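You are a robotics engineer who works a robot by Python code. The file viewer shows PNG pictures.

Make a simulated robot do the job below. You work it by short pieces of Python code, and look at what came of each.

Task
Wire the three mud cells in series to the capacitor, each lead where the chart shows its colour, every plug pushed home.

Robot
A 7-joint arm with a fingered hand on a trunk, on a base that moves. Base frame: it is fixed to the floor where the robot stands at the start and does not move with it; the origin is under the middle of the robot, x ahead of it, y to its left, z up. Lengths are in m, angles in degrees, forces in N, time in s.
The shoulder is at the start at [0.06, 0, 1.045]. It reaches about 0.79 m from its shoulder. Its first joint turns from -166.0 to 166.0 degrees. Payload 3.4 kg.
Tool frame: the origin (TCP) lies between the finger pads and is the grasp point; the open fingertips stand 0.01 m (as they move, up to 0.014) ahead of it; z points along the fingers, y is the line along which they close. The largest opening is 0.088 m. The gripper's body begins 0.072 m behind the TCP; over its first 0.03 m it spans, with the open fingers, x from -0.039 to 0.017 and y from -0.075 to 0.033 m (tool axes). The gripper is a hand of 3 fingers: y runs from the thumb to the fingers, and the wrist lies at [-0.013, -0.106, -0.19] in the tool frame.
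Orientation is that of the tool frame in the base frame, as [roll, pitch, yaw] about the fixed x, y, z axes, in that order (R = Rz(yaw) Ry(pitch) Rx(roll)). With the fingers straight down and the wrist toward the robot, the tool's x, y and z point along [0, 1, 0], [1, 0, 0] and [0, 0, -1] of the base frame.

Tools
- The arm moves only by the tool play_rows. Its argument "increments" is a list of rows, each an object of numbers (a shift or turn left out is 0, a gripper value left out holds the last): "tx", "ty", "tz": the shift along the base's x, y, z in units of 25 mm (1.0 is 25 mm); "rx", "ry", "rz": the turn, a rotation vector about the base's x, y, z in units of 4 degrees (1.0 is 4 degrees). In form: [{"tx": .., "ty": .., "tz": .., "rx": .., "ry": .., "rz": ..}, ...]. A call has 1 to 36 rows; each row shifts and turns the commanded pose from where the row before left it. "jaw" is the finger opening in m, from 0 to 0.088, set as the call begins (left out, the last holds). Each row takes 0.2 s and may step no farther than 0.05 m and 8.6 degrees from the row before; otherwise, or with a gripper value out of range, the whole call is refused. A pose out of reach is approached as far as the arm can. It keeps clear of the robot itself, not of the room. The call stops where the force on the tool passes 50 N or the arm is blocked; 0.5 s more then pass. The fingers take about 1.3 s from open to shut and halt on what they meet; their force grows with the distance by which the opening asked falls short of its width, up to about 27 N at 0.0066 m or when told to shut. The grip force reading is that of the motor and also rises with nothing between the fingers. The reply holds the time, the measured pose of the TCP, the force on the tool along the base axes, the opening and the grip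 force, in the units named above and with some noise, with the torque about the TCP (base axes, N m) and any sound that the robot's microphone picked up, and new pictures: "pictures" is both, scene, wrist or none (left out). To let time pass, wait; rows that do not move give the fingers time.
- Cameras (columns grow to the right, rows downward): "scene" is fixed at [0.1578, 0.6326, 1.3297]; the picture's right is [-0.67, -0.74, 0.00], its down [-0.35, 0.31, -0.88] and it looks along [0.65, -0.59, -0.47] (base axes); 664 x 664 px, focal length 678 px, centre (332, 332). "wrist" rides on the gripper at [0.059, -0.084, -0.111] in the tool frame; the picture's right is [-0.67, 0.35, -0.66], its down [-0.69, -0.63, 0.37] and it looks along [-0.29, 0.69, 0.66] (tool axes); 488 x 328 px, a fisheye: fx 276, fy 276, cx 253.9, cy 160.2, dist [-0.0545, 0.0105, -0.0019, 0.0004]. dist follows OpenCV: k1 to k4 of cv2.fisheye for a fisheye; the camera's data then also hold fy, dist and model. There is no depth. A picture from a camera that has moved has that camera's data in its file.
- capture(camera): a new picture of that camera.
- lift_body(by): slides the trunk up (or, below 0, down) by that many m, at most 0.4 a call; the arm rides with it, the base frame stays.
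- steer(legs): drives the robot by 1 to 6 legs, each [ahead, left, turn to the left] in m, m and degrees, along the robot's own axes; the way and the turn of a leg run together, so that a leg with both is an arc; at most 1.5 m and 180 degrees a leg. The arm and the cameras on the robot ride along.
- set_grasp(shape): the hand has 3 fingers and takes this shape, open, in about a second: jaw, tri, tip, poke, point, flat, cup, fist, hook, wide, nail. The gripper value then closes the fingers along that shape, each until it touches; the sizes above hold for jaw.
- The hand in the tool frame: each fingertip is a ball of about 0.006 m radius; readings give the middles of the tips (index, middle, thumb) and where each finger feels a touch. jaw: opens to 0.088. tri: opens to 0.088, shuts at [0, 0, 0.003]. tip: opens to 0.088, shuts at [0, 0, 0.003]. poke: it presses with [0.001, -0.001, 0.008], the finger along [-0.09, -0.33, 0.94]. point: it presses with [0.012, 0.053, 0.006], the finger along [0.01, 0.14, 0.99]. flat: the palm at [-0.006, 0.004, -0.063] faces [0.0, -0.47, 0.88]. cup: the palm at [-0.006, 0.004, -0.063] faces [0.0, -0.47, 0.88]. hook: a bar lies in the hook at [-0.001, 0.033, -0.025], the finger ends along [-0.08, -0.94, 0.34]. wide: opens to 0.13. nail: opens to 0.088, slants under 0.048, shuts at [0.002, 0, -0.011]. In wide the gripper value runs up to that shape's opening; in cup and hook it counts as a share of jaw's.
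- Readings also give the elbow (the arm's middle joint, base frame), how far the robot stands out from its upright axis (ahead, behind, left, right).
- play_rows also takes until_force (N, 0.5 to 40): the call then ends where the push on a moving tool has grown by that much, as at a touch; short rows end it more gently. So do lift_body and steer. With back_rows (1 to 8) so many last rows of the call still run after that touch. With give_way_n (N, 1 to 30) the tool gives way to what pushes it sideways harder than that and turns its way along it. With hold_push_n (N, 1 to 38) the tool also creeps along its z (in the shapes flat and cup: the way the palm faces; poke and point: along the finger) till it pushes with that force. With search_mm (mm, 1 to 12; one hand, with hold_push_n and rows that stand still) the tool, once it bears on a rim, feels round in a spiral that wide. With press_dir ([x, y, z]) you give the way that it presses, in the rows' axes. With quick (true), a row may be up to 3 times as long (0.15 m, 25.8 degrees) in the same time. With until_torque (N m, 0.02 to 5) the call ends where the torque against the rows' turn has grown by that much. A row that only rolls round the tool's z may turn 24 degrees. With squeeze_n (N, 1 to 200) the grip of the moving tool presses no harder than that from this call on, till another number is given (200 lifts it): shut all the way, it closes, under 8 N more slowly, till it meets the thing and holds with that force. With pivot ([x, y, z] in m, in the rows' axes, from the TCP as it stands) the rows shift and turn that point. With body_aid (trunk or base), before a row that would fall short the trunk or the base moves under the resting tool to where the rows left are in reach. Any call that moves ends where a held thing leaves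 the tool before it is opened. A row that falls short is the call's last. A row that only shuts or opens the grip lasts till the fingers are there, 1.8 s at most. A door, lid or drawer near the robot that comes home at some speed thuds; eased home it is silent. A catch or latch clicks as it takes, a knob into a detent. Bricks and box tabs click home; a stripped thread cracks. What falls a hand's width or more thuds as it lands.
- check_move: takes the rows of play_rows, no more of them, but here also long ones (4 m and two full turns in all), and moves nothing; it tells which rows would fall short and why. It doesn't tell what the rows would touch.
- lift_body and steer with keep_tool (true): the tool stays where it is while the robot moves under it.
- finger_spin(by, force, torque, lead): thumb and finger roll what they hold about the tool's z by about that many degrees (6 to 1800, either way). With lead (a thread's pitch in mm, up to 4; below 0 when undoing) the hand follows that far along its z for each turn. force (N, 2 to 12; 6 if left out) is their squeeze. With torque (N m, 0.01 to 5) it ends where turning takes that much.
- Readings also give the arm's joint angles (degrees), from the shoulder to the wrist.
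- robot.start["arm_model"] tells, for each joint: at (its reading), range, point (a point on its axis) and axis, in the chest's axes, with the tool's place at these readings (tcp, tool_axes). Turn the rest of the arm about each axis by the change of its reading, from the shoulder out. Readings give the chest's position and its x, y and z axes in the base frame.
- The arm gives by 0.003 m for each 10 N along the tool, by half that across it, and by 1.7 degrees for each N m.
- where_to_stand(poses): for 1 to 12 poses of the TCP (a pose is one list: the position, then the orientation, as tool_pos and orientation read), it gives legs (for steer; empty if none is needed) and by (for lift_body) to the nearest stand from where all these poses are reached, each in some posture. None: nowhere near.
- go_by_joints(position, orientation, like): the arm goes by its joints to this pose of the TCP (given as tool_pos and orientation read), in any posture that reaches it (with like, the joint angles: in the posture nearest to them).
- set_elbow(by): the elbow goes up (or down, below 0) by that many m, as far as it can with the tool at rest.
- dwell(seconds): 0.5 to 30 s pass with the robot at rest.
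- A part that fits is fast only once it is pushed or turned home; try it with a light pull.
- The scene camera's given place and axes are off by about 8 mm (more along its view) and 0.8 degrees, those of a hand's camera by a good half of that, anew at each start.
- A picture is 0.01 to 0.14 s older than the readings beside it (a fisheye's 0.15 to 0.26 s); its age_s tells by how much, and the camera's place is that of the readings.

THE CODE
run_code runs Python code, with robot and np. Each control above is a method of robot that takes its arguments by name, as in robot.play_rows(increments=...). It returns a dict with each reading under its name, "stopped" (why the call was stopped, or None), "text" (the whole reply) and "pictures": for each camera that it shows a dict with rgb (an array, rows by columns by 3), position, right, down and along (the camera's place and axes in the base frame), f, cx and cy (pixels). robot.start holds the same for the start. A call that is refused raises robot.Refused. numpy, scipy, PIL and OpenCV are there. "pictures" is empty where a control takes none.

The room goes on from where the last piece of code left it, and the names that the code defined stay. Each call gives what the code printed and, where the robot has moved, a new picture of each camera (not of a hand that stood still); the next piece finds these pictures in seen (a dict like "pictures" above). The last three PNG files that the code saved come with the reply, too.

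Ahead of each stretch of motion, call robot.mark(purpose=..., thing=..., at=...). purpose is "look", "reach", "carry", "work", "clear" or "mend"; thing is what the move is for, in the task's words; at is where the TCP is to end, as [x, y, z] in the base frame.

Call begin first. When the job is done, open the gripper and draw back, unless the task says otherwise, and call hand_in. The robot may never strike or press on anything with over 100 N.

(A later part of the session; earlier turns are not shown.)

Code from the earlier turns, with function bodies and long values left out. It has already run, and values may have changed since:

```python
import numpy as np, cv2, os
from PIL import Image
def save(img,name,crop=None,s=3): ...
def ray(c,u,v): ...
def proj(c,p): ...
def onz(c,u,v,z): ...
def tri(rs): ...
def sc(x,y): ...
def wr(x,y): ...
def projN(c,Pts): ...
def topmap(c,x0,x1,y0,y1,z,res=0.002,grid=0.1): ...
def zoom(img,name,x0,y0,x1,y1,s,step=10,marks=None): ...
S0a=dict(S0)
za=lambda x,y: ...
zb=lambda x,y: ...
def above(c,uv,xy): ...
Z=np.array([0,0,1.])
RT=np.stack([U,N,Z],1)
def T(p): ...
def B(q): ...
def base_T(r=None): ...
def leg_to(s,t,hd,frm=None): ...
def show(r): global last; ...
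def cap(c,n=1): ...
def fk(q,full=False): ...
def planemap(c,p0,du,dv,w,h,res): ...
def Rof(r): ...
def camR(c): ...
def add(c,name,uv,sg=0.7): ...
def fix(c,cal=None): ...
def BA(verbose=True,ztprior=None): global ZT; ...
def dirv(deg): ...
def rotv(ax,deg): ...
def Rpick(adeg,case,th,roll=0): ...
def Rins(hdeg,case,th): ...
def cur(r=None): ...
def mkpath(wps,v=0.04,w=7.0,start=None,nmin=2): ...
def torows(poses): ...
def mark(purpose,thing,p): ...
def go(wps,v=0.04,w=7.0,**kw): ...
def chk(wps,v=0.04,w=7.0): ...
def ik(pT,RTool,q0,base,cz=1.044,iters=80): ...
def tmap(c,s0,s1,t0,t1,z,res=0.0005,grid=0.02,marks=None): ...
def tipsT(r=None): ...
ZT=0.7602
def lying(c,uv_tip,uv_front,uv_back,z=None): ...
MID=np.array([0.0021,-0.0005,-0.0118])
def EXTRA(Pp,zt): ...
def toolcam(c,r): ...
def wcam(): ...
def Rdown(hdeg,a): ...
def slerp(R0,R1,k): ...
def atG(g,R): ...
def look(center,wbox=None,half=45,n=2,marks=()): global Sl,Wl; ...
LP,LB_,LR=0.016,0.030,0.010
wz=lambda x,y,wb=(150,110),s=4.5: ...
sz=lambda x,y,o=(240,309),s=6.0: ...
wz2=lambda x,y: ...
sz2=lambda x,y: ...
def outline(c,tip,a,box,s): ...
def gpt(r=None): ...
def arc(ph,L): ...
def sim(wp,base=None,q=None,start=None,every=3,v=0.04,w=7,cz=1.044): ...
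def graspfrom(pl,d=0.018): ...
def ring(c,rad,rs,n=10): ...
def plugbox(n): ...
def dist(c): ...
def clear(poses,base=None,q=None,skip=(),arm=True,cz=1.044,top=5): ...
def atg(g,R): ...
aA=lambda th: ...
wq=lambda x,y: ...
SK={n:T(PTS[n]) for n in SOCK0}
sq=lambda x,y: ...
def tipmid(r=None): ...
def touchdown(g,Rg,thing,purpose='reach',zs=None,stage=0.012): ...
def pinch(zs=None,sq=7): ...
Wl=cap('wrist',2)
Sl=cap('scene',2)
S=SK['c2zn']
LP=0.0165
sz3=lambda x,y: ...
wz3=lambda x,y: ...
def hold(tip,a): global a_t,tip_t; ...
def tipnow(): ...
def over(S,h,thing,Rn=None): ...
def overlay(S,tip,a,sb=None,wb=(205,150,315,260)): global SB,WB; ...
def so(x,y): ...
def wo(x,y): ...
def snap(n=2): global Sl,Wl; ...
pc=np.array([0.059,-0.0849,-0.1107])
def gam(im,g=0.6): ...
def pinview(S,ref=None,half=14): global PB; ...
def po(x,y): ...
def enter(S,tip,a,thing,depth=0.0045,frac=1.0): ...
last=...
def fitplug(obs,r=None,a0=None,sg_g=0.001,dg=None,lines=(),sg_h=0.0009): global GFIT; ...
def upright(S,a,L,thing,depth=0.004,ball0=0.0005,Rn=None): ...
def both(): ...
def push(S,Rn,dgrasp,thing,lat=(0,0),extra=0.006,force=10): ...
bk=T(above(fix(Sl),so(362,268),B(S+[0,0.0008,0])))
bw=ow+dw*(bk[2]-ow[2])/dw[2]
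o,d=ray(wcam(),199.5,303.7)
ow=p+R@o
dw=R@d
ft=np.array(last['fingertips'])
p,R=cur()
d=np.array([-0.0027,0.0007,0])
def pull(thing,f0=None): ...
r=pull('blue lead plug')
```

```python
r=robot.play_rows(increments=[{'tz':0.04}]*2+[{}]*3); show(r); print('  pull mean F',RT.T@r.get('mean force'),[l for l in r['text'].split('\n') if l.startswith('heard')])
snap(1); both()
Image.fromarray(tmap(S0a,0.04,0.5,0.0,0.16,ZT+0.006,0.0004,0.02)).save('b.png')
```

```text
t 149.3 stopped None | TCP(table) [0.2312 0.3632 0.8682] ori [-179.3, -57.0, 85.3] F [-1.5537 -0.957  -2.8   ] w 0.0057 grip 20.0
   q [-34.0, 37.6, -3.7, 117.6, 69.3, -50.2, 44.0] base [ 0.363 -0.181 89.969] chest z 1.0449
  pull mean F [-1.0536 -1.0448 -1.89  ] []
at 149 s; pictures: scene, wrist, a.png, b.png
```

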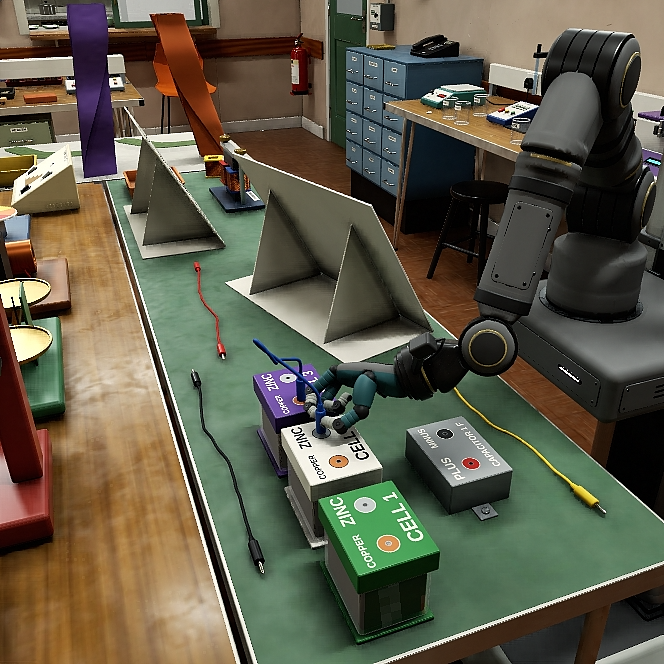

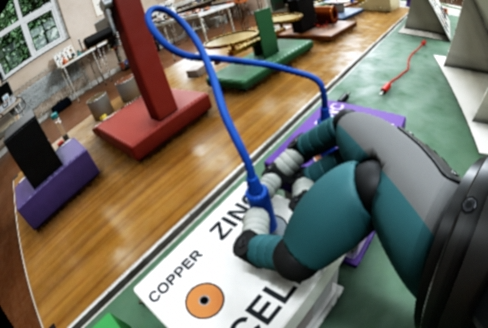

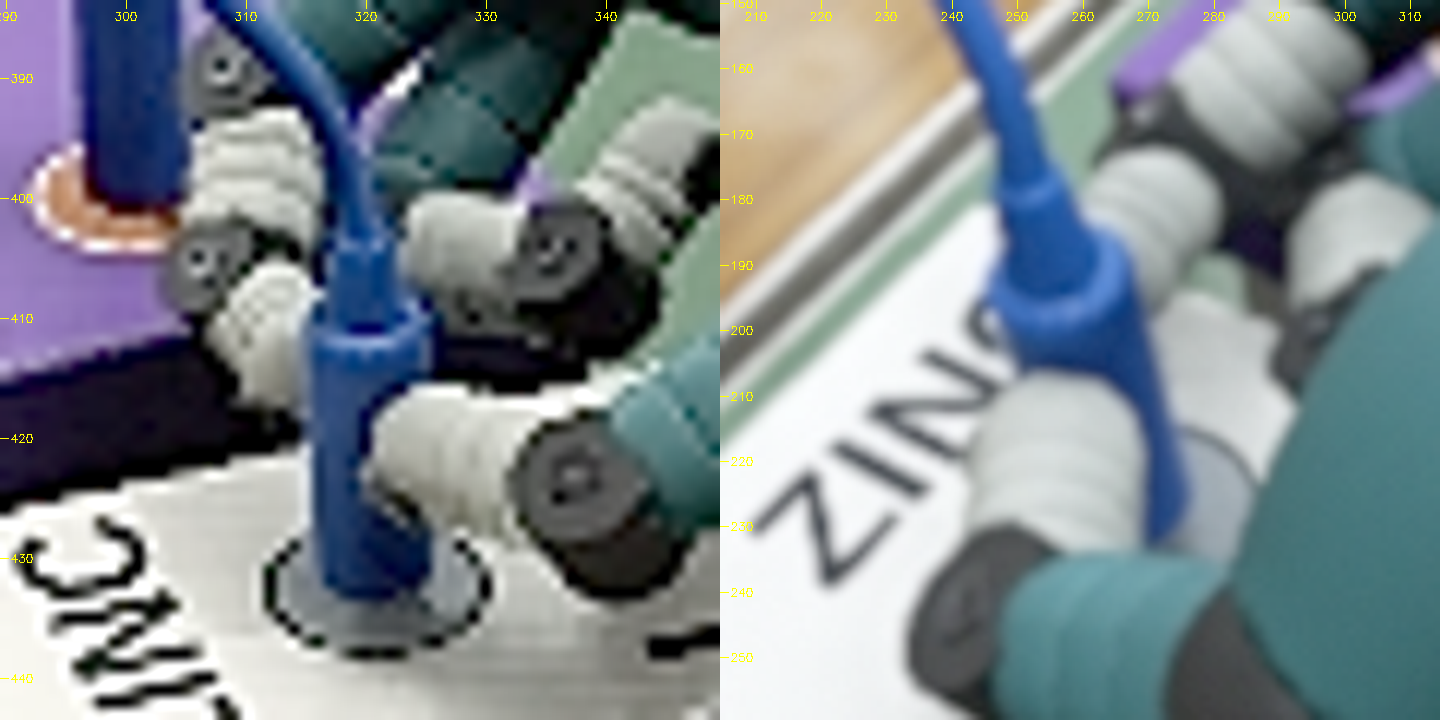

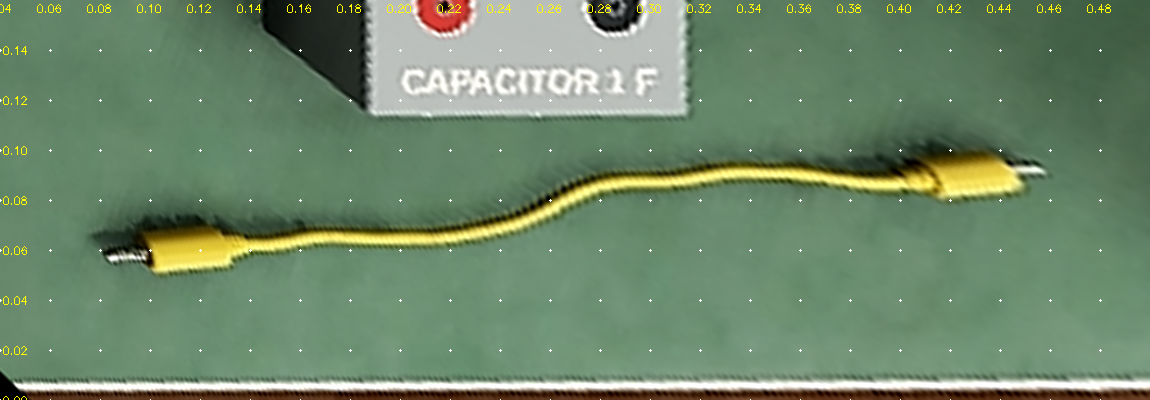

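```python
plugbox('c2zn')
def release(thing,back=0.05,up=0.028,jaw=0.02):
    p,R=cur(); h=R[:,2]*[1,1,0]; h/=np.linalg.norm(h); p1=p-h*back+[0,0,up]
    mark('clear',thing,p1)
    r=robot.play_rows(increments=[{'tz':-0.04},{}],jaw=jaw,squeeze_n=200); show(r)
    p,R=cur(); return go([(p-h*back*0.45+[0,0,up*0.3],R),(p1,R)],v=0.025)
r=release('blue lead plug')
mark('reach','yellow lead',cur()[0])
r=robot.steer(legs=[leg_to(0.22,-0.36,90)],keep_tool=True); show(r); print(r['text'][-100:])
gy=np.array([0.4235,0.0895,ZT+0.006]); Rg=Rpick(4,'A',12,2); gt=MID
p,R=cur()
wp=[atg([0.33,0.2,0.9],slerp(R,Rg,0.5)),atg(gy+[-0.01,0.005,0.07],Rg),atg(gy+[0,0,0.032],Rg)]
q=sim(wp); clear(mkpath(wp)); chk(wp)
Rf=Rdown(140,aA(10))
sim([atg([0.33,0.1,0.92],slerp(Rg,Rf,0.2)),atg([0.15,0.15,1.0],slerp(Rg,Rf,0.6)),atg(SK['c1zn']+[0,0,0.05],Rf)],q=q,start=wp[-1]);
```

```text
t 151.1 stopped None | TCP(table) [0.2329 0.3637 0.8689] ori [-179.5, -56.9, 85.6] F [ 1.3342  0.4357 -0.2   ] w 0.0199 grip 0.1
   q [-34.0, 37.6, -3.7, 117.7, 69.4, -50.2, 43.9] base [ 0.363 -0.181 89.969] chest z 1.045
t 152.4 stopped None | TCP(table) [0.2471 0.3164 0.8963] ori [-179.5, -56.9, 85.6] F [-0.7237 -0.0789  0.2   ] w 0.0199 grip 0.1
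   q [-35.7, 26.5, -2.7, 130.6, 70.0, -52.6, 45.3] base [ 0.363 -0.181 89.969] chest z 1.0455
   rows 4 err mm [-0.3 -0.6 -0.1] deg 0.0
t 157.6 stopped None | TCP(table) [0.2448 0.3128 0.8956] ori [-179.6, -56.8, 85.8] F [-0.6894  0.367  -0.9   ] w 0.0199 grip 0.1
   q [-13.2, 45.0, -13.1, 96.3, 49.4, -26.9, 44.4] base [ 0.219 -0.369 90.369] chest z 1.0445
, 1.0445]
chest axes: [[0.3711, 0.9286, 0.0002], [-0.9286, 0.3711, -0.0006], [-0.0006, 0.0001, 1.0]]
0 [-13.  45. -13.  96.  49. -27.  44.] err 0.0 0.0 elbow [ 0.18 -0.1   1.2 ] wrist [0.197 0.122 0.989] cam [0.179 0.222 1.015]
3 [ -8.  39. -12. 105.  29. -25.  45.] err 0.0 0.0 elbow [ 0.2  -0.12  1.23] wrist [0.237 0.093 1.001] cam [0.2   0.191 1.012]
6 [  3.  31.  -9. 113.   2. -22.  44.] err 0.0 0.0 elbow [ 0.23 -0.14  1.25] wrist [0.29  0.059 1.019] cam [0.231 0.144 1.006]
9 [ 16.  26.  -3. 118. -25. -17.  42.] err 0.0 0.0 elbow [ 0.26 -0.17  1.26] wrist [0.335 0.029 1.035] cam [0.264 0.095 0.996]
12 [ 28.  23.   1. 121. -51. -16.  41.] err 0.0 0.0 elbow [ 0.28 -0.19  1.27] wrist [ 0.373 -0.003  1.035] cam [0.301 0.039 0.972]
15 [ 29.  28.  -3. 121. -62. -16.  28.] err 0.0 0.0 elbow [ 0.29 -0.18  1.26] wrist [ 0.398 -0.018  1.011] cam [ 0.337 -0.004  0.928]
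17 [ 27.  35.  -8. 119. -53. -22.  18.] err 0.0 0.0 elbow [ 0.3  -0.15  1.24] wrist [ 0.409 -0.023  0.972] cam [ 0.348 -0.01   0.889]
clear: [(('fing', 'c3'), 39, 0), (('fing', 'p_c3cu'), 40, 0), (('fing', 'p_c2zn'), 41, 0), (('thumb', 'c2'), 43, 0), (('fing', 'c2'), 44, 0)] ik err 0.0 q [ 27.  35.  -8. 119. -53. -22.  18.]
17 every row is in reach
fingertips at the last pose, as now bent (base frame): [[0.729, -0.104, 0.799], [0.725, -0.124, 0.829], [0.719, -0.135, 0.8]]
0 [ 27.  35.  -8. 119. -53. -22.  18.] err 0.0 0.0 elbow [ 0.3  -0.15  1.24] wrist [ 0.409 -0.023  0.972] cam [ 0.348 -0.01   0.889]
3 [ 35.  21.   4. 125. -74. -17.  46.] err 0.0 0.0 elbow [ 0.29 -0.2   1.27] wrist [ 0.386 -0.028  1.034] cam [ 0.314 -0.007  0.962]
6 [ 33.   7.  10. 130. -88. -20.  83.] err 0.0 0.0 elbow [ 0.25 -0.25  1.3 ] wrist [ 0.337 -0.031  1.092] cam [0.251 0.002 1.042]
9 [ 27.   1.  17. 134. -69. -19.  91.] err 0.0001 0.0 elbow [ 0.23 -0.27  1.3 ] wrist [ 0.264 -0.029  1.112] cam [0.173 0.017 1.091]
12 [ 21.   8.  21. 131. -30. -25.  73.] err 0.0 0.0 elbow [ 0.23 -0.24  1.3 ] wrist [ 0.218 -0.008  1.087] cam [0.131 0.048 1.1  ]
15 [ 15.  34.  21. 112. -13. -38.  67.] err 0.0 0.0 elbow [ 0.25 -0.14  1.24] wrist [0.192 0.066 1.011] cam [0.12  0.129 1.054]
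18 [ 11.  61.  22.  83. -14. -41.  72.] err 0.0 0.0 elbow [ 0.25 -0.07  1.14] wrist [0.177 0.149 0.932] cam [0.121 0.213 0.993]
19 [ 11.  64.  22.  79. -14. -40.  73.] err 0.0 0.0 elbow [ 0.25 -0.06  1.13] wrist [0.175 0.159 0.921] cam [0.122 0.224 0.984]
at 158 s; pictures: scene, wrist
```

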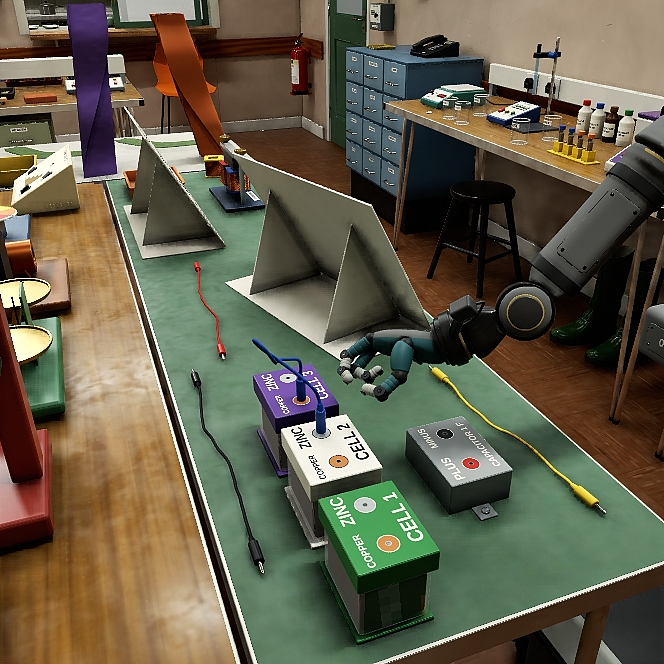

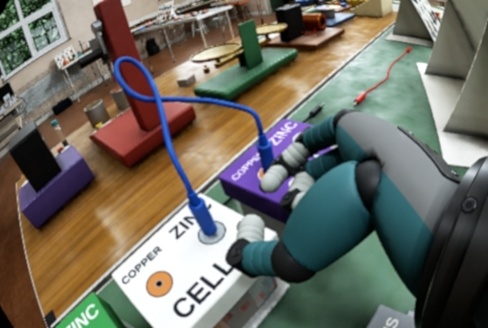

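```python
Rg=Rpick(4,'A',8,2); p,R=cur()
wp=[atg([0.33,0.2,0.9],slerp(R,Rg,0.5)),atg(gy+[-0.005,0.005,0.08],Rg),atg(gy+[0.003,0,0.044],Rg)]
mark('reach','yellow lead',gy-Rg@MID)
r=go(wp,jaw=0.023); print(r['fingertips'])
snap(2)
def pickview(g,zs=None,half=0.045):
    zs=ZT if zs is None else zs
    u,v=proj(fix(Wl),B(g)); global WB; x0,y0=int(u)-60,min(int(v)-60,328-120); WB=(x0,y0,x0+120,y0+120)
    A=tmap(Wl,g[0]-half,g[0]+half,g[1]-half,g[1]+half,zs+0.0057,2*half/720,0.01,[g])[:720,:720]
    Image.fromarray(np.hstack([A,zoom(gam(Wl['rgb'],0.8),None,*WB,6,10)])).save('a.png'); print('map origin',g[0]-half,g[1]+half,'res',2*half/720,'wrist box',WB)
    global MO; MO=(g[0]-half,g[1]+half,2*half/720,zs+0.0057)
def mo(x,y): return np.array([MO[0]+x*MO[2],MO[1]-y*MO[2],MO[3]])
pickview(gy)
```

```text
t 161.5 stopped None | TCP(table) [0.428  0.092  0.7999] ori [178.0, 7.9, 161.6] F [0.439  1.0427 0.6   ] w 0.0229 grip 0.1
   q [38.0, 33.6, 2.2, 117.9, -69.5, -18.8, 31.3] base [ 0.219 -0.369 90.369] chest z 1.0445
   rows 17 err mm [ 2.2 -1.3 -0.5] deg 0.11
[[0.0017, 0.0165, -0.0096], [-0.0074, -0.0029, -0.0399], [0.0008, -0.0175, -0.012]]
map origin 0.3785 0.1345 res 0.000125 wrist box (144, 153, 264, 273)
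at 162 s; pictures: scene, wrist, a.png
```

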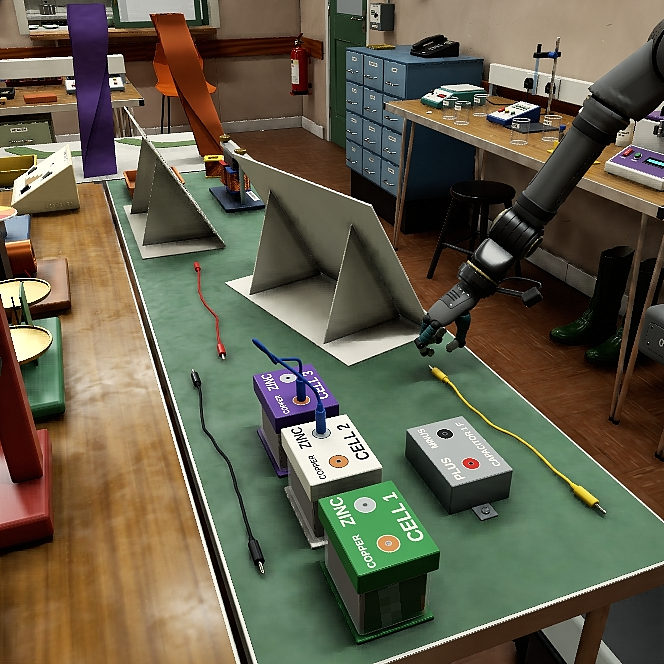

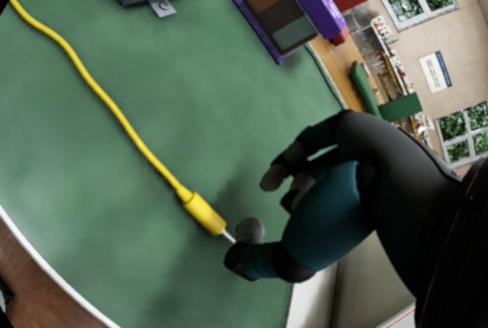

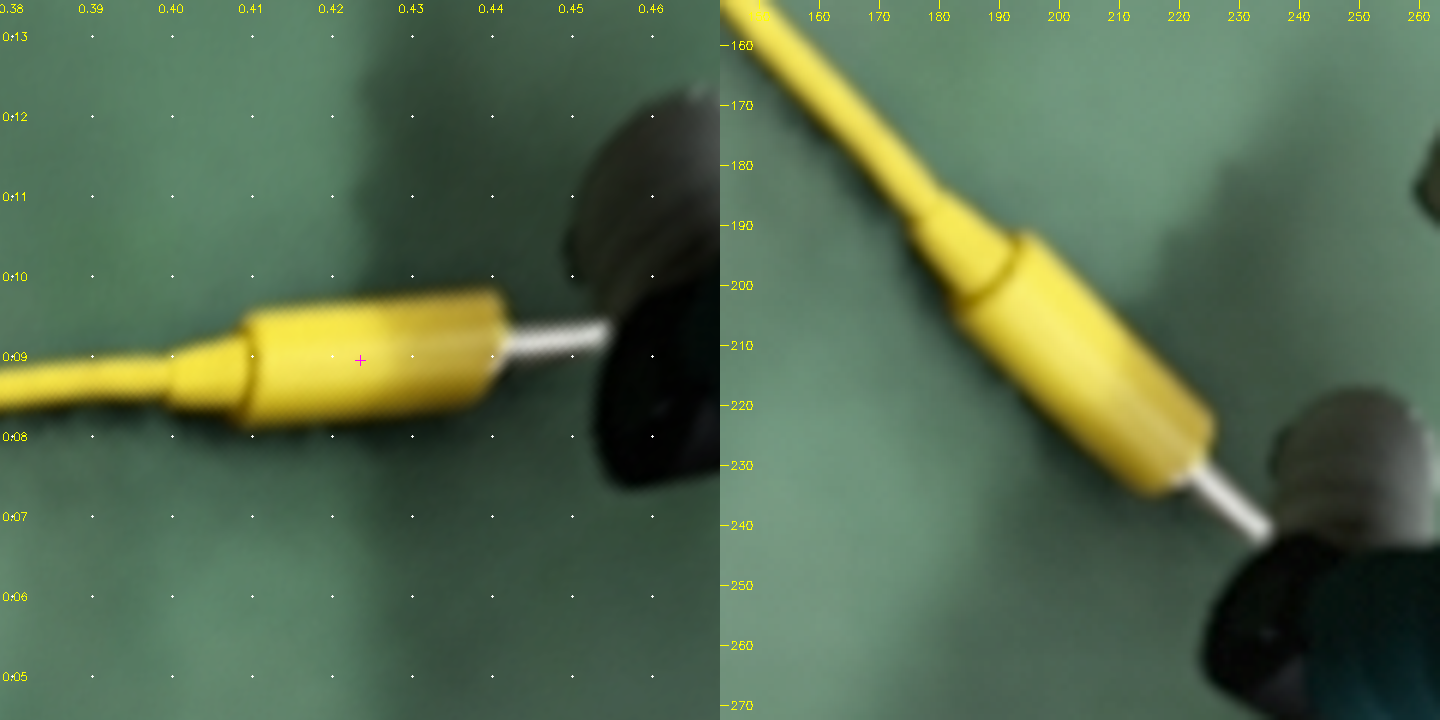

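```python
def touchdown(g,Rg,thing,purpose='reach',zs=None):
    zs=ZT if zs is None else zs
    mid=(tipmid()+MID)/2; tcp=np.array([g[0],g[1],zs+0.006])-Rg@mid; mark(purpose,thing,tcp)
    p,R=cur(); p=(p+T(Wl['position'])-R@pc)/2; h0=p[2]-tcp[2]; off=(p-tcp)*[1,1,0]
    hs=[h for h in (0.05,0.04,0.03,0.021,0.013,0.008,0.004,0.002,0.0,-0.002,-0.004,-0.006) if h<h0-0.003]
    kk=lambda h:max(0,(h-0.014)/(h0-0.014))
    poses=[(p,R)]+[(tcp+[0,0,h]+off*kk(h),slerp(Rg,R,kk(h))) for h in hs]
    r=robot.play_rows(increments=torows(poses),until_force=3); show(r); print(r.get('touch')); tt=tipsT(); print('tip heights',(tt[[0,2],2]-zs)*1e3,'mid-g',((tt[0]+tt[2])/2-g)*1e3)
    return r
g=np.array([0.4218,0.0894,ZT+0.006]); Rg=Rpick(6,'A',8,2)
r=touchdown(g,Rg,'yellow lead')
if tipsT()[[0,2],2].max()-ZT<0.0095: r=pinch(sq=7)
snap(2); WB=(200,150,320,270); Image.fromarray(zoom(gam(Wl['rgb'],0.7),None,*WB,6,10)).save('a.png')
```

```text
t 164.8 stopped stopped in row 11: the force on the tool changed by as much as was asked; the commanded pose now lies on the row's line, as far along as the tool got | TCP(table) [0.425  0.0907 0.7555] ori [178.1, 8.0, 163.5] F [ 0.1544 -0.9089  2.8   ] w 0.0228 grip 0.1
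   q [35.0, 41.9, -1.2, 115.5, -58.9, -23.7, 19.4] base [ 0.219 -0.369 90.369] chest z 1.0445
[[0.0054, 0.0142, -0.0037], None, [0.0047, -0.015, -0.0047]]
tip heights [4.5553 5.9396] mid-g [ 0.609   0.1263 -0.7525]
t 167.1 stopped None | TCP(table) [0.4252 0.0903 0.7561] ori [178.0, 7.8, 163.6] F [ 1.0599 -0.216   4.4   ] w 0.0075 grip 7.0
   q [34.9, 42.0, -1.2, 115.6, -58.6, -23.8, 19.2] base [ 0.219 -0.369 90.369] chest z 1.0445
[[0.0033, 0.0079, -0.0112], [-0.0065, -0.0022, -0.0489], [0.0022, -0.0115, -0.0122]] [[0.0039, 0.0045, -0.0093], None, [0.0033, -0.0077, -0.0099]]
tip heights [6.2638 6.7324]
at 167 s; pictures: scene, wrist, a.png
```

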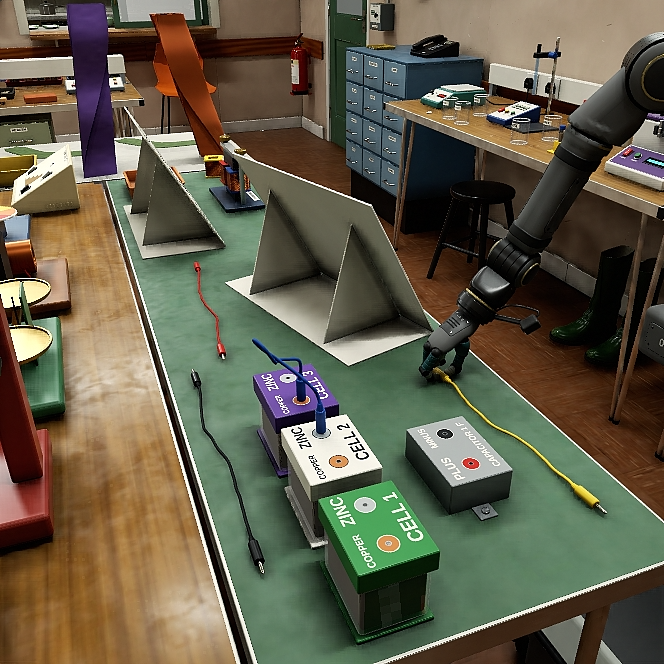

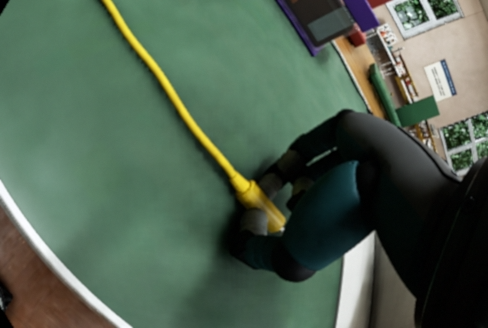

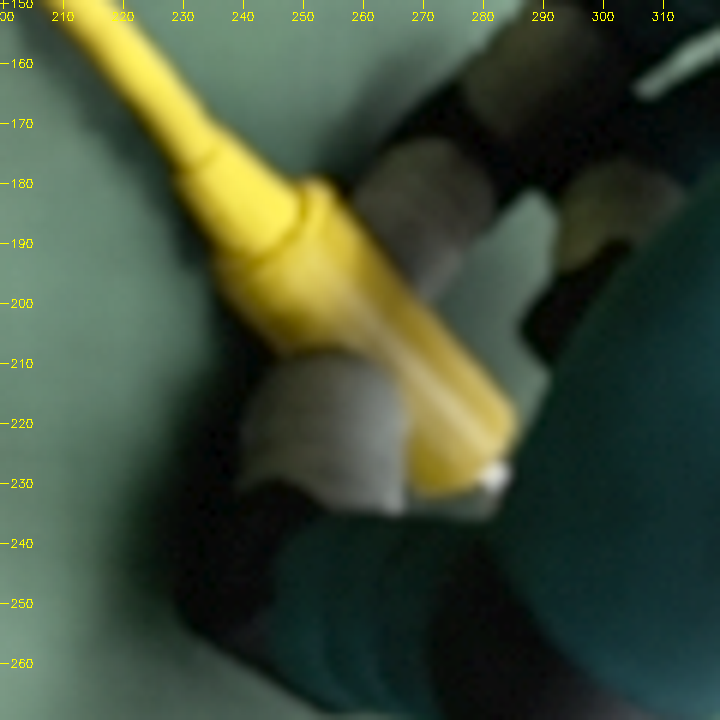

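```python
p,R=cur(); g=gpt(); gt=tipmid(); S=SK['c1zn']
H=lambda s,t,h:np.array([s,t,ZT+h])
def Rmid(h,pitch,th=8,case='A'):
    "between the pick pose (pitch 0) and pin down (pitch 1), fingers heading h when down"
    R0=Rpick(h-180,case,th); return rotv(np.cross(Z,dirv(h-180)),90*pitch)@R0
print(np.abs(Rmid(140,1)-Rdown(140,aA(8))).max())
Rf=Rdown(135,aA(10))
wp=[atg(g+[0,0,0.02],R),atg(H(0.40,0.092,0.055),Rmid(186,0.05)),atg(H(0.33,0.10,0.13),Rmid(186,0.45)),atg(H(0.22,0.11,0.19),Rmid(184,0.85)),atg(H(0.06,0.15,0.195),Rmid(170,1)),atg(H(0.045,0.26,0.178),Rmid(152,1)),atg(S+[0,0,0.034+0.018],Rf)]
sim(wp,v=0.028,w=6,every=4); clear(mkpath(wp,0.028,6)); rc=chk(wp,0.028,6)
mark('carry','yellow lead',wp[-1][0])
r=go(wp[:1],0.008); print(r['fingertips'],r.get('touch'))
```

```text
1.6653345369377348e-16
0 [ 35.  42.  -1. 115. -59. -24.  20.] err 0.0 0.0 elbow [ 0.33 -0.15  1.22] wrist [ 0.424 -0.023  0.942] cam [ 0.356 -0.012  0.863]
4 [  39.   31.    5.  116. -102.  -23.   69.] err 0.0 0.0 elbow [ 0.32 -0.18  1.25] wrist [ 0.421 -0.007  1.009] cam [ 0.341 -0.001  0.943]
8 [  37.   31.    1.  110. -114.  -46.   96.] err 0.0 0.0 elbow [ 0.32 -0.18  1.25] wrist [0.447 0.005 1.032] cam [0.346 0.009 1.003]
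12 [  39.   32.    5.  109. -109.  -61.  109.] err 0.0 0.0 elbow [ 0.32 -0.18  1.25] wrist [0.437 0.013 1.03 ] cam [0.334 0.019 1.043]
16 [ 39.  33.  14. 116. -93. -65. 110.] err 0.0 0.0 elbow [ 0.32 -0.17  1.24] wrist [0.374 0.014 0.997] cam [0.282 0.026 1.045]
20 [ 31.  35.  25. 125. -64. -57.  97.] err 0.0 0.0 elbow [ 0.29 -0.15  1.24] wrist [0.256 0.011 0.977] cam [0.174 0.034 1.037]
24 [ 20.  46.  29. 112. -32. -52.  81.] err 0.0 0.0 elbow [ 0.27 -0.11  1.2 ] wrist [0.175 0.055 0.956] cam [0.106 0.099 1.022]
28 [ 10.  58.  25.  90. -10. -45.  70.] err 0.0 0.0 elbow [ 0.24 -0.07  1.16] wrist [0.145 0.125 0.936] cam [0.09  0.187 1.   ]
31 [  9.  64.  22.  80.  -4. -42.  66.] err 0.0001 0.0 elbow [ 0.24 -0.06  1.13] wrist [0.159 0.155 0.923] cam [0.112 0.223 0.986]
clear: [(('fing', 'c2'), 29, 31), (('fing', 'c1'), 32, 31), (('palm', 'c2'), 32, 31), (('palm', 'c1'), 38, 30), (('thumb', 'c1'), 41, 31)] ik err 0.0001 q [  9.  64.  22.  80.  -4. -42.  66.]
31 every row is in reach
fingertips at the last pose, as now bent (base frame): [[0.538, 0.249, 0.905], [0.544, 0.209, 0.902], [0.52, 0.24, 0.904]]
t 168.6 stopped None | TCP(table) [0.4258 0.0912 0.7744] ori [178.1, 7.9, 163.6] F [ 0.1097  0.2607 -0.1   ] w 0.0071 grip 3.5
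   q [36.2, 38.5, 0.3, 116.7, -63.1, -21.9, 23.4] base [ 0.219 -0.369 90.369] chest z 1.0445
   rows 5 err mm [-0.6 -0.9  1.7] deg 0.14
[[0.0038, 0.0078, -0.01], [-0.007, -0.0035, -0.0461], [0.003, -0.0113, -0.0122]] [[0.0044, 0.004, -0.0105], None, [0.0032, -0.0081, -0.0103]]
at 169 s; pictures: scene, wrist
```

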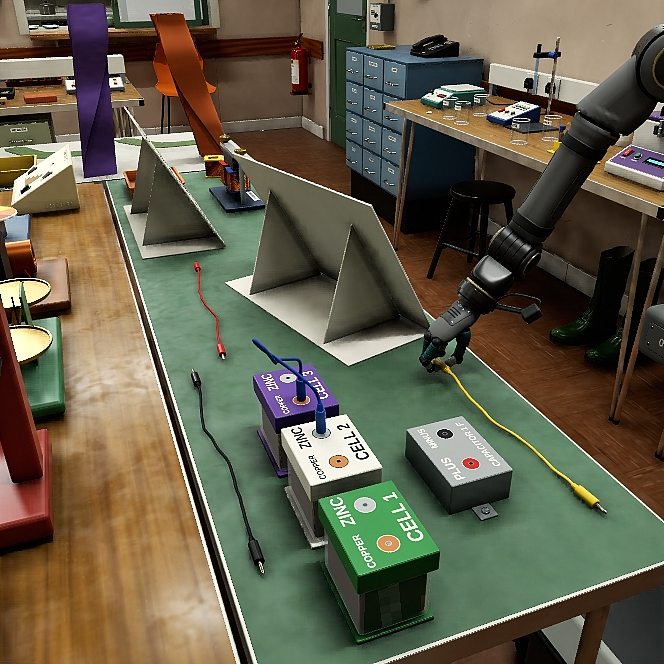

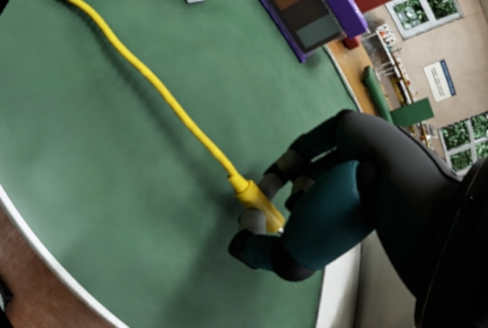

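```python
r=go(wp[1:],0.028,6,jaw=0.0,squeeze_n=10); print(r['fingertips'],r.get('touch'))
snap(1)
u,v=proj(fix(Sl),B(S)); SB=(int(u)-40,int(v)-68,int(u)+40,int(v)+12); WB=(205,150,315,260); both(); print(SB)
```

```text
t 175.5 stopped None | TCP(table) [0.0997 0.3629 0.9013] ori [179.4, -80.0, 113.1] F [ 0.2435 -0.3327  0.2   ] w 0.0056 grip 4.7
   q [8.7, 63.1, 22.4, 80.8, -3.1, -42.8, 65.7] base [ 0.219 -0.369 90.369] chest z 1.0439
   rows 31 err mm [0.5 0.7 0.8] deg 0.34
[[0.0033, 0.0075, -0.01], [-0.0076, -0.002, -0.0473], [0.0029, -0.0127, -0.011]] [[0.0024, 0.0038, -0.0114], None, [0.0024, -0.0084, -0.0111]]
(324, 436, 404, 516)
at 176 s; pictures: scene, wrist, a.png
```

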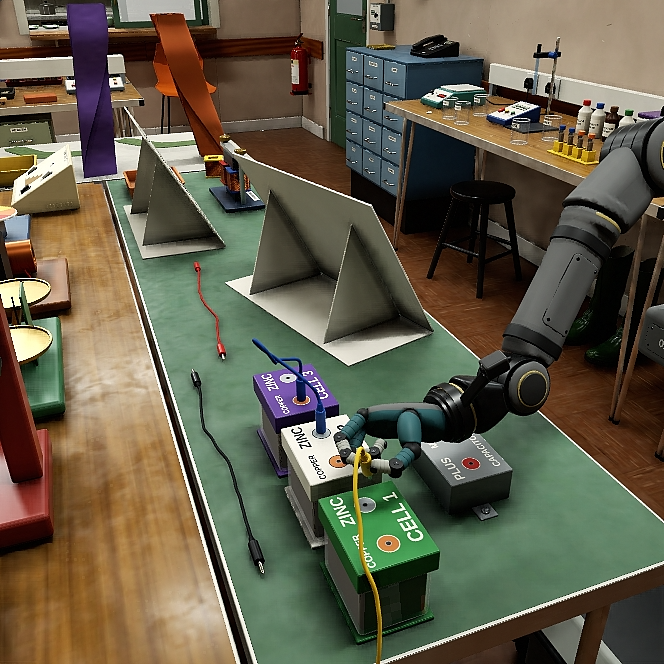

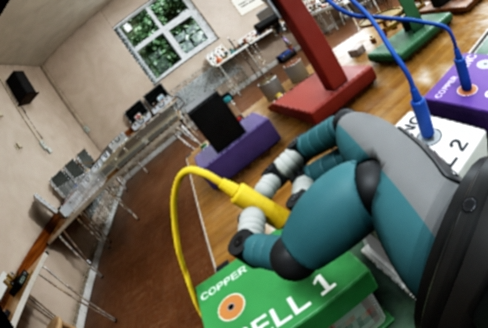

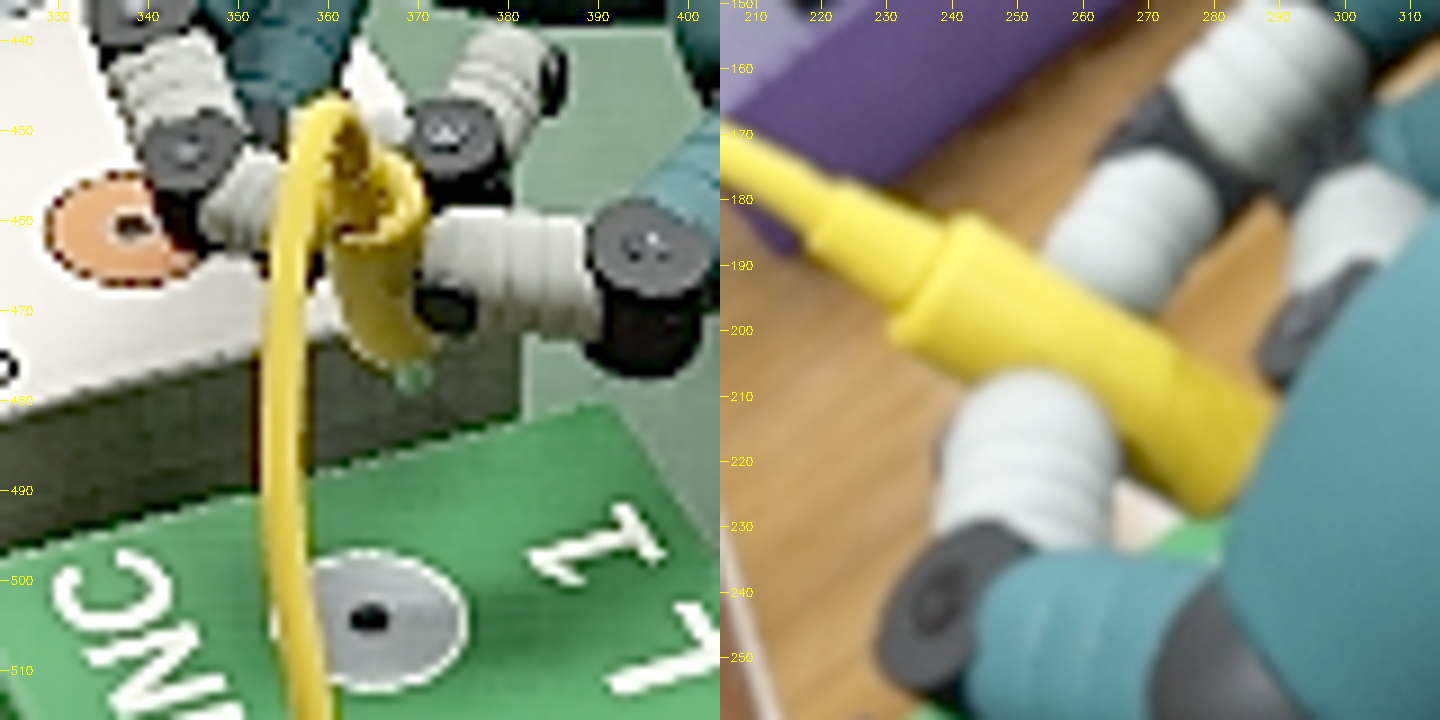

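```python
def cablepts(c,lo,hi,box=None):
    hsv=cv2.cvtColor(c['rgb'],cv2.COLOR_RGB2HSV); m=cv2.inRange(hsv,lo,hi)
    if box: mm=np.zeros_like(m); mm[box[1]:box[3],box[0]:box[2]]=1; m=m*mm
    v,u=np.nonzero(m); return np.stack([u,v],1).astype(float)
ps=cablepts(Sl,(20,130,120),(35,255,255),(345,440,400,664)); fs=fix(Sl); fw=fix(Wl)
rs=[ray(fs,*x) for x in ps]
for uv in [(205,174),(186,170),(175,186),(173,210),(177,250),(188,285),(200,315)]:
    rw=ray(fw,*uv); best=min((tri([rw,x]) for x in rs),key=lambda z:z[1][0]); print(uv,T(best[0])-[0,0,ZT],round(best[1][0],4))
for uv in [(362,570),(378,610),(379,660)]: print([ (T(onz(fs,*uv,ZT+h))-[0,0,ZT]).round(3) for h in (0.1,0.05,0.0)])
tip,a=fitplug([(Sl,0,*so(416,392),0.7),(Sl,LP+LB_,*so(376,200),0.5),(Wl,LP+LB_,*wo(930,276),0.5),(Wl,LP,*wo(1250,455),1.0),(Wl,LP+LB_+LR,*wo(827,212),1.0)])
hold(tip,a); print('ball-socket',(tip-a*0.002-S)*1e3); overlay(S,tip,a,SB)
```

```text
(205, 174) [0.0955 0.3684 0.1718] 0.0
(186, 170) [0.0891 0.3682 0.1799] 0.0
(175, 186) [0.0798 0.3652 0.1779] 0.0
(173, 210) [0.0647 0.3821 0.1614] 0.0001
(177, 250) [0.0453 0.3858 0.1359] 0.0
(188, 285) [0.0275 0.3889 0.1045] 0.0
(200, 315) [0.0143 0.3825 0.0771] 0.0
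[array([0.025, 0.392, 0.1  ]), array([0.067, 0.373, 0.05 ]), array([0.109, 0.355, 0.   ])]
[array([-0.019,  0.396,  0.1  ]), array([0.018, 0.378, 0.05 ]), array([0.056, 0.36 , 0.   ])]
[array([-0.062,  0.414,  0.1  ]), array([-0.029,  0.398,  0.05 ]), array([0.004, 0.382, 0.   ])]
tip [0.1177 0.345  0.8763] +- [0.8 0.7 0.7] axis [ 0.346  -0.2638 -0.9004] tilt 25.8 tool axis [-0.9616  0.0589 -0.2679] grasp at 0.0331 dh [-0.7 -0.6 -0.4] res [-0.4 -0.6 -0.2  0.1  0.5  0.3 -0.7  1.  -0.8 -0.3 -1.4  0.  -0.5 -0.  -0.8 -0.7 -0.5]
ball-socket [10.3225 -8.9817 23.2152]
scene box (324, 436, 404, 516) 9 wrist box (205, 150, 315, 260) 6.545454545454546
at 176 s; pictures: a.png
```

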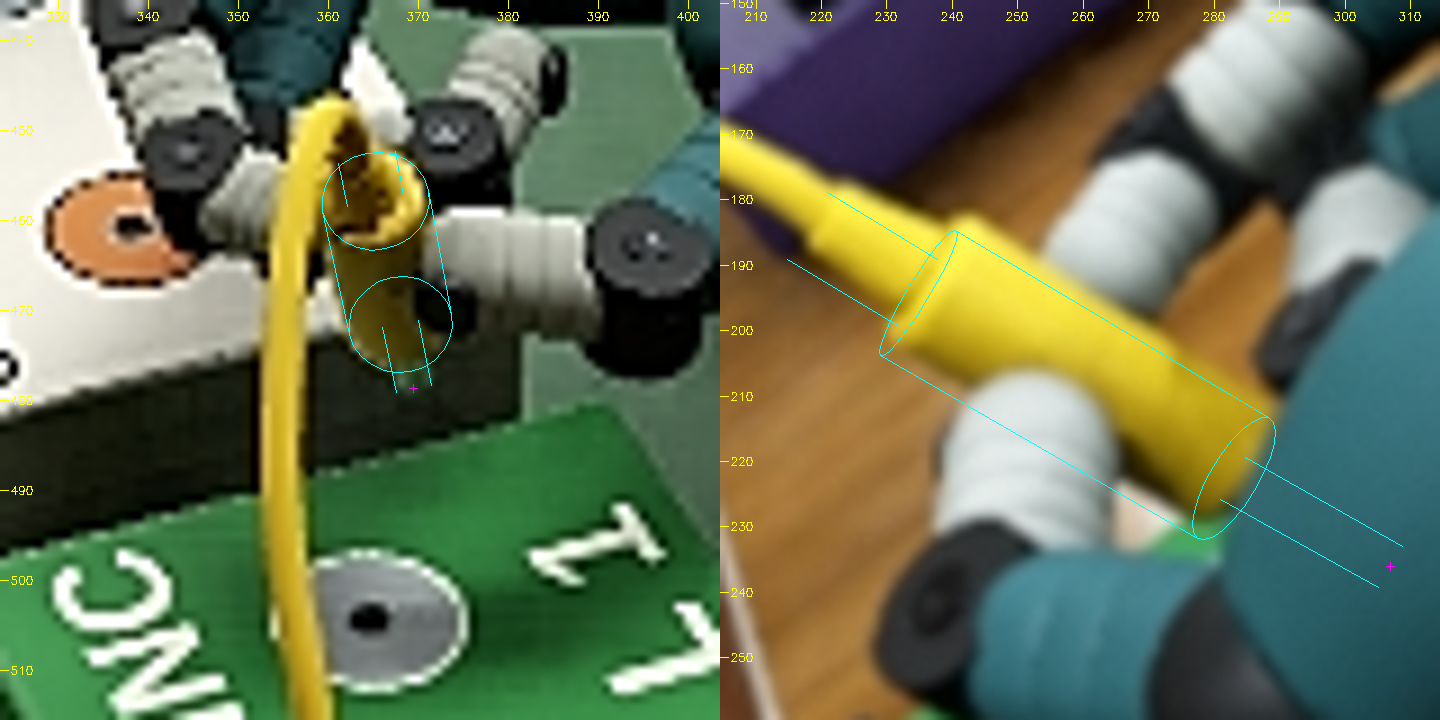

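```python
def over(S,h,thing,tip,a,Rn=None):
    p,R=cur(); ball=tip-a*0.002; d=S+[0,0,h]-ball
    mark('carry',thing,p+d)
    ks=[(0.45,0.2),(0.85,0.55),(1,0.87),(1,1)] if np.linalg.norm(d)>0.008 else [(0.6,0.3),(1,0.8),(1,1)]
    r=robot.play_rows(increments=torows([(p,R)]+[(p+d*[k,k,kz],R) for k,kz in ks])); show(r)
    return tip+d
tip=over(S,0.006,'yellow lead',tip,a); snap(1)
u,v=proj(fix(Sl),B(S)); SB=(int(u)-30,int(v)-48,int(u)+30,int(v)+12); both(); pinview(S); print(SB)
```

```text
t 177.4 stopped None | TCP(table) [0.089  0.3712 0.8838] ori [179.4, -80.0, 113.2] F [ 0.6105  0.3567 -0.8   ] w 0.0057 grip 4.3
   q [6.6, 67.9, 22.1, 75.2, -2.7, -42.3, 64.9] base [ 0.219 -0.369 90.369] chest z 1.0439
pin box (350, 482, 378, 512) 24 socket px 364.61992582574027 504.3145547627772
(334, 456, 394, 516)
at 178 s; pictures: scene, wrist, a.png, b.png
```

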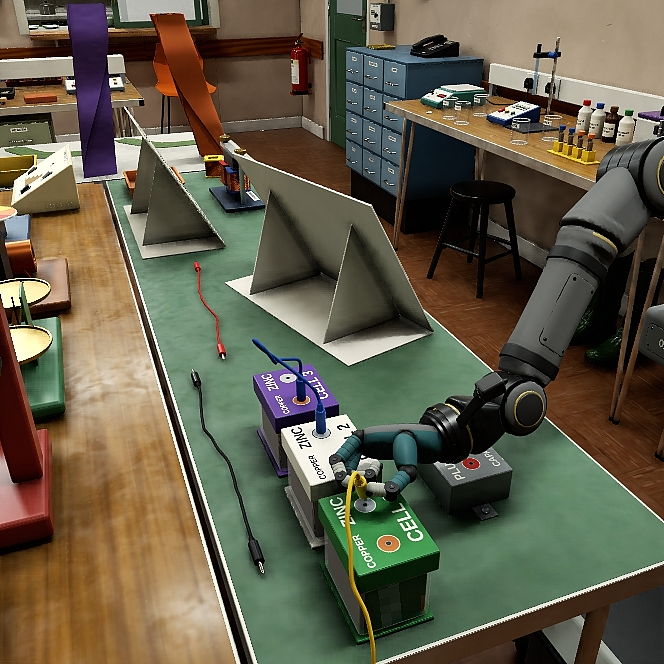

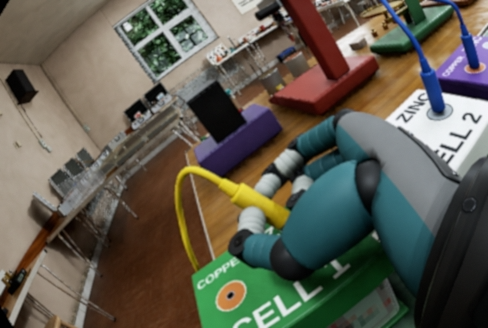

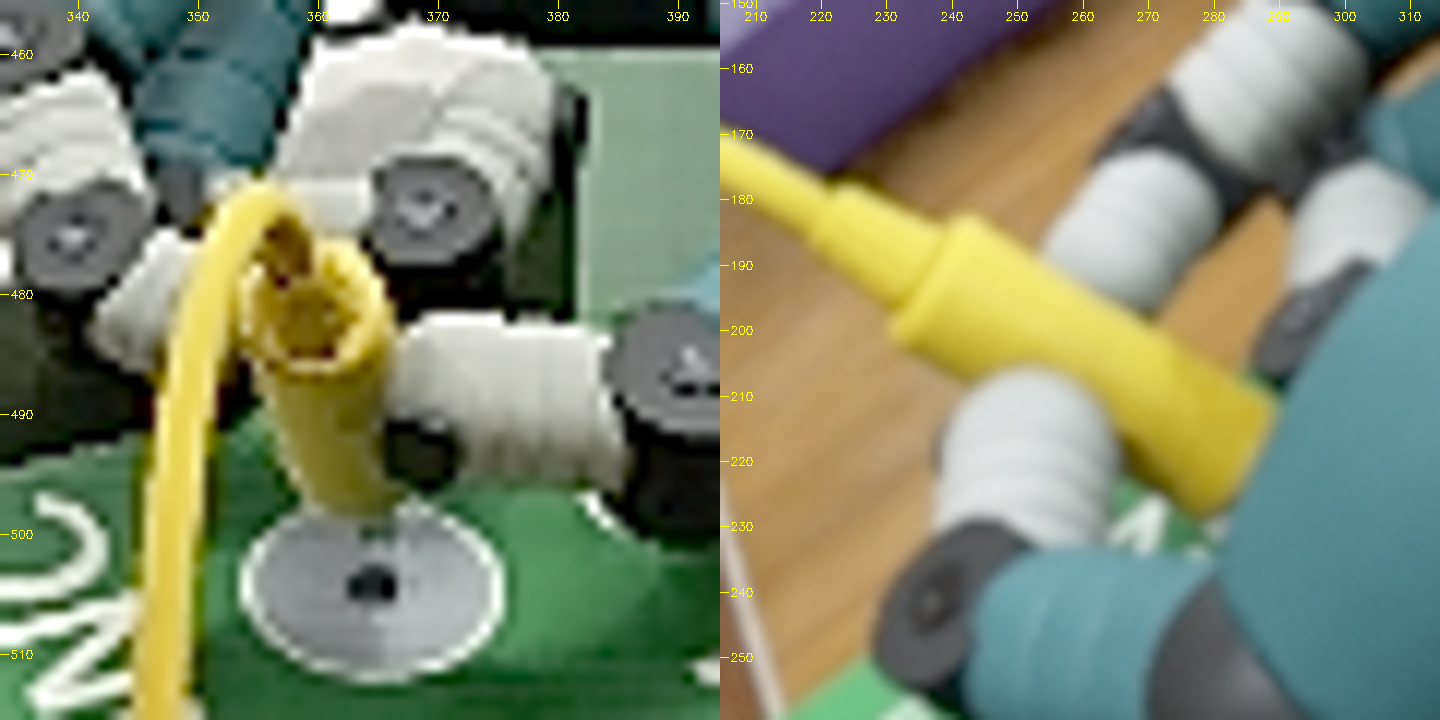

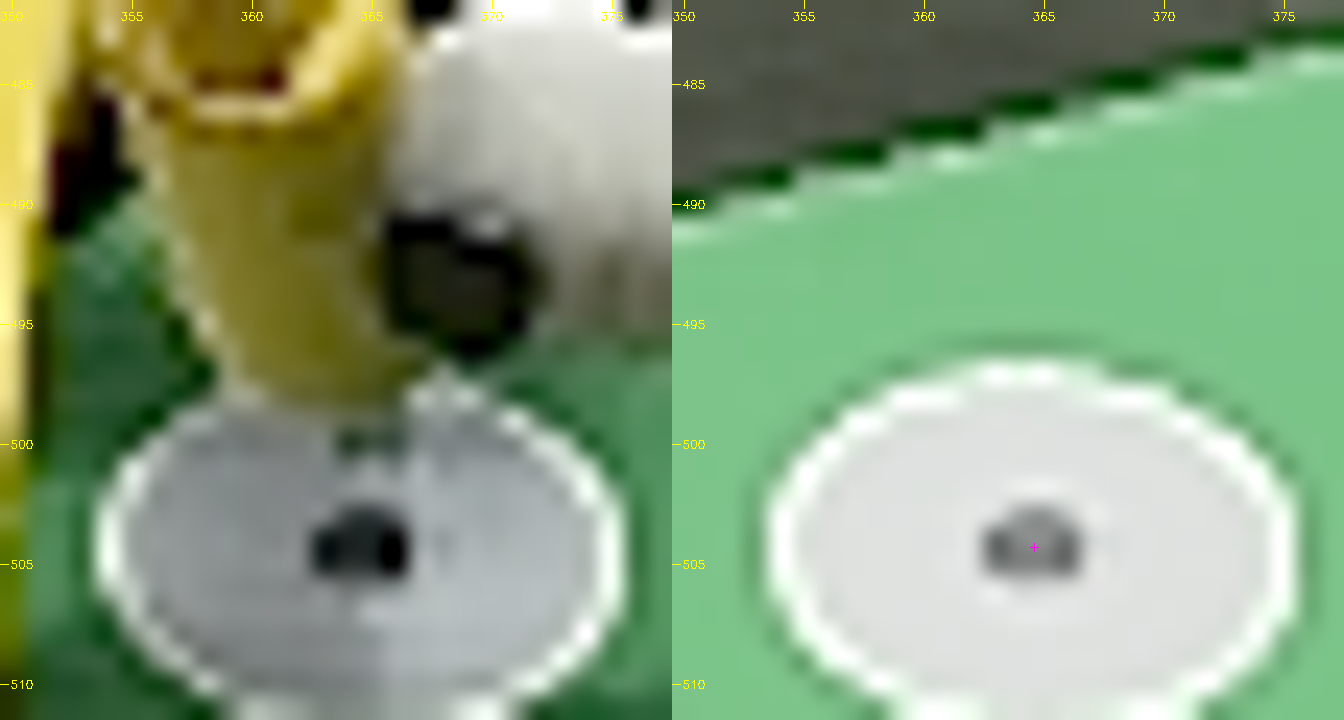

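```python
import inspect
snap(3); both(); print(SB,WB,LP,LB_,LR); pinview(S)
```

```text
(334, 456, 394, 516) (205, 150, 315, 260) 0.0165 0.03 0.01
pin box (350, 482, 378, 512) 24 socket px 364.6199258257403 504.3145547627771
at 182 s; pictures: a.png, b.png
```

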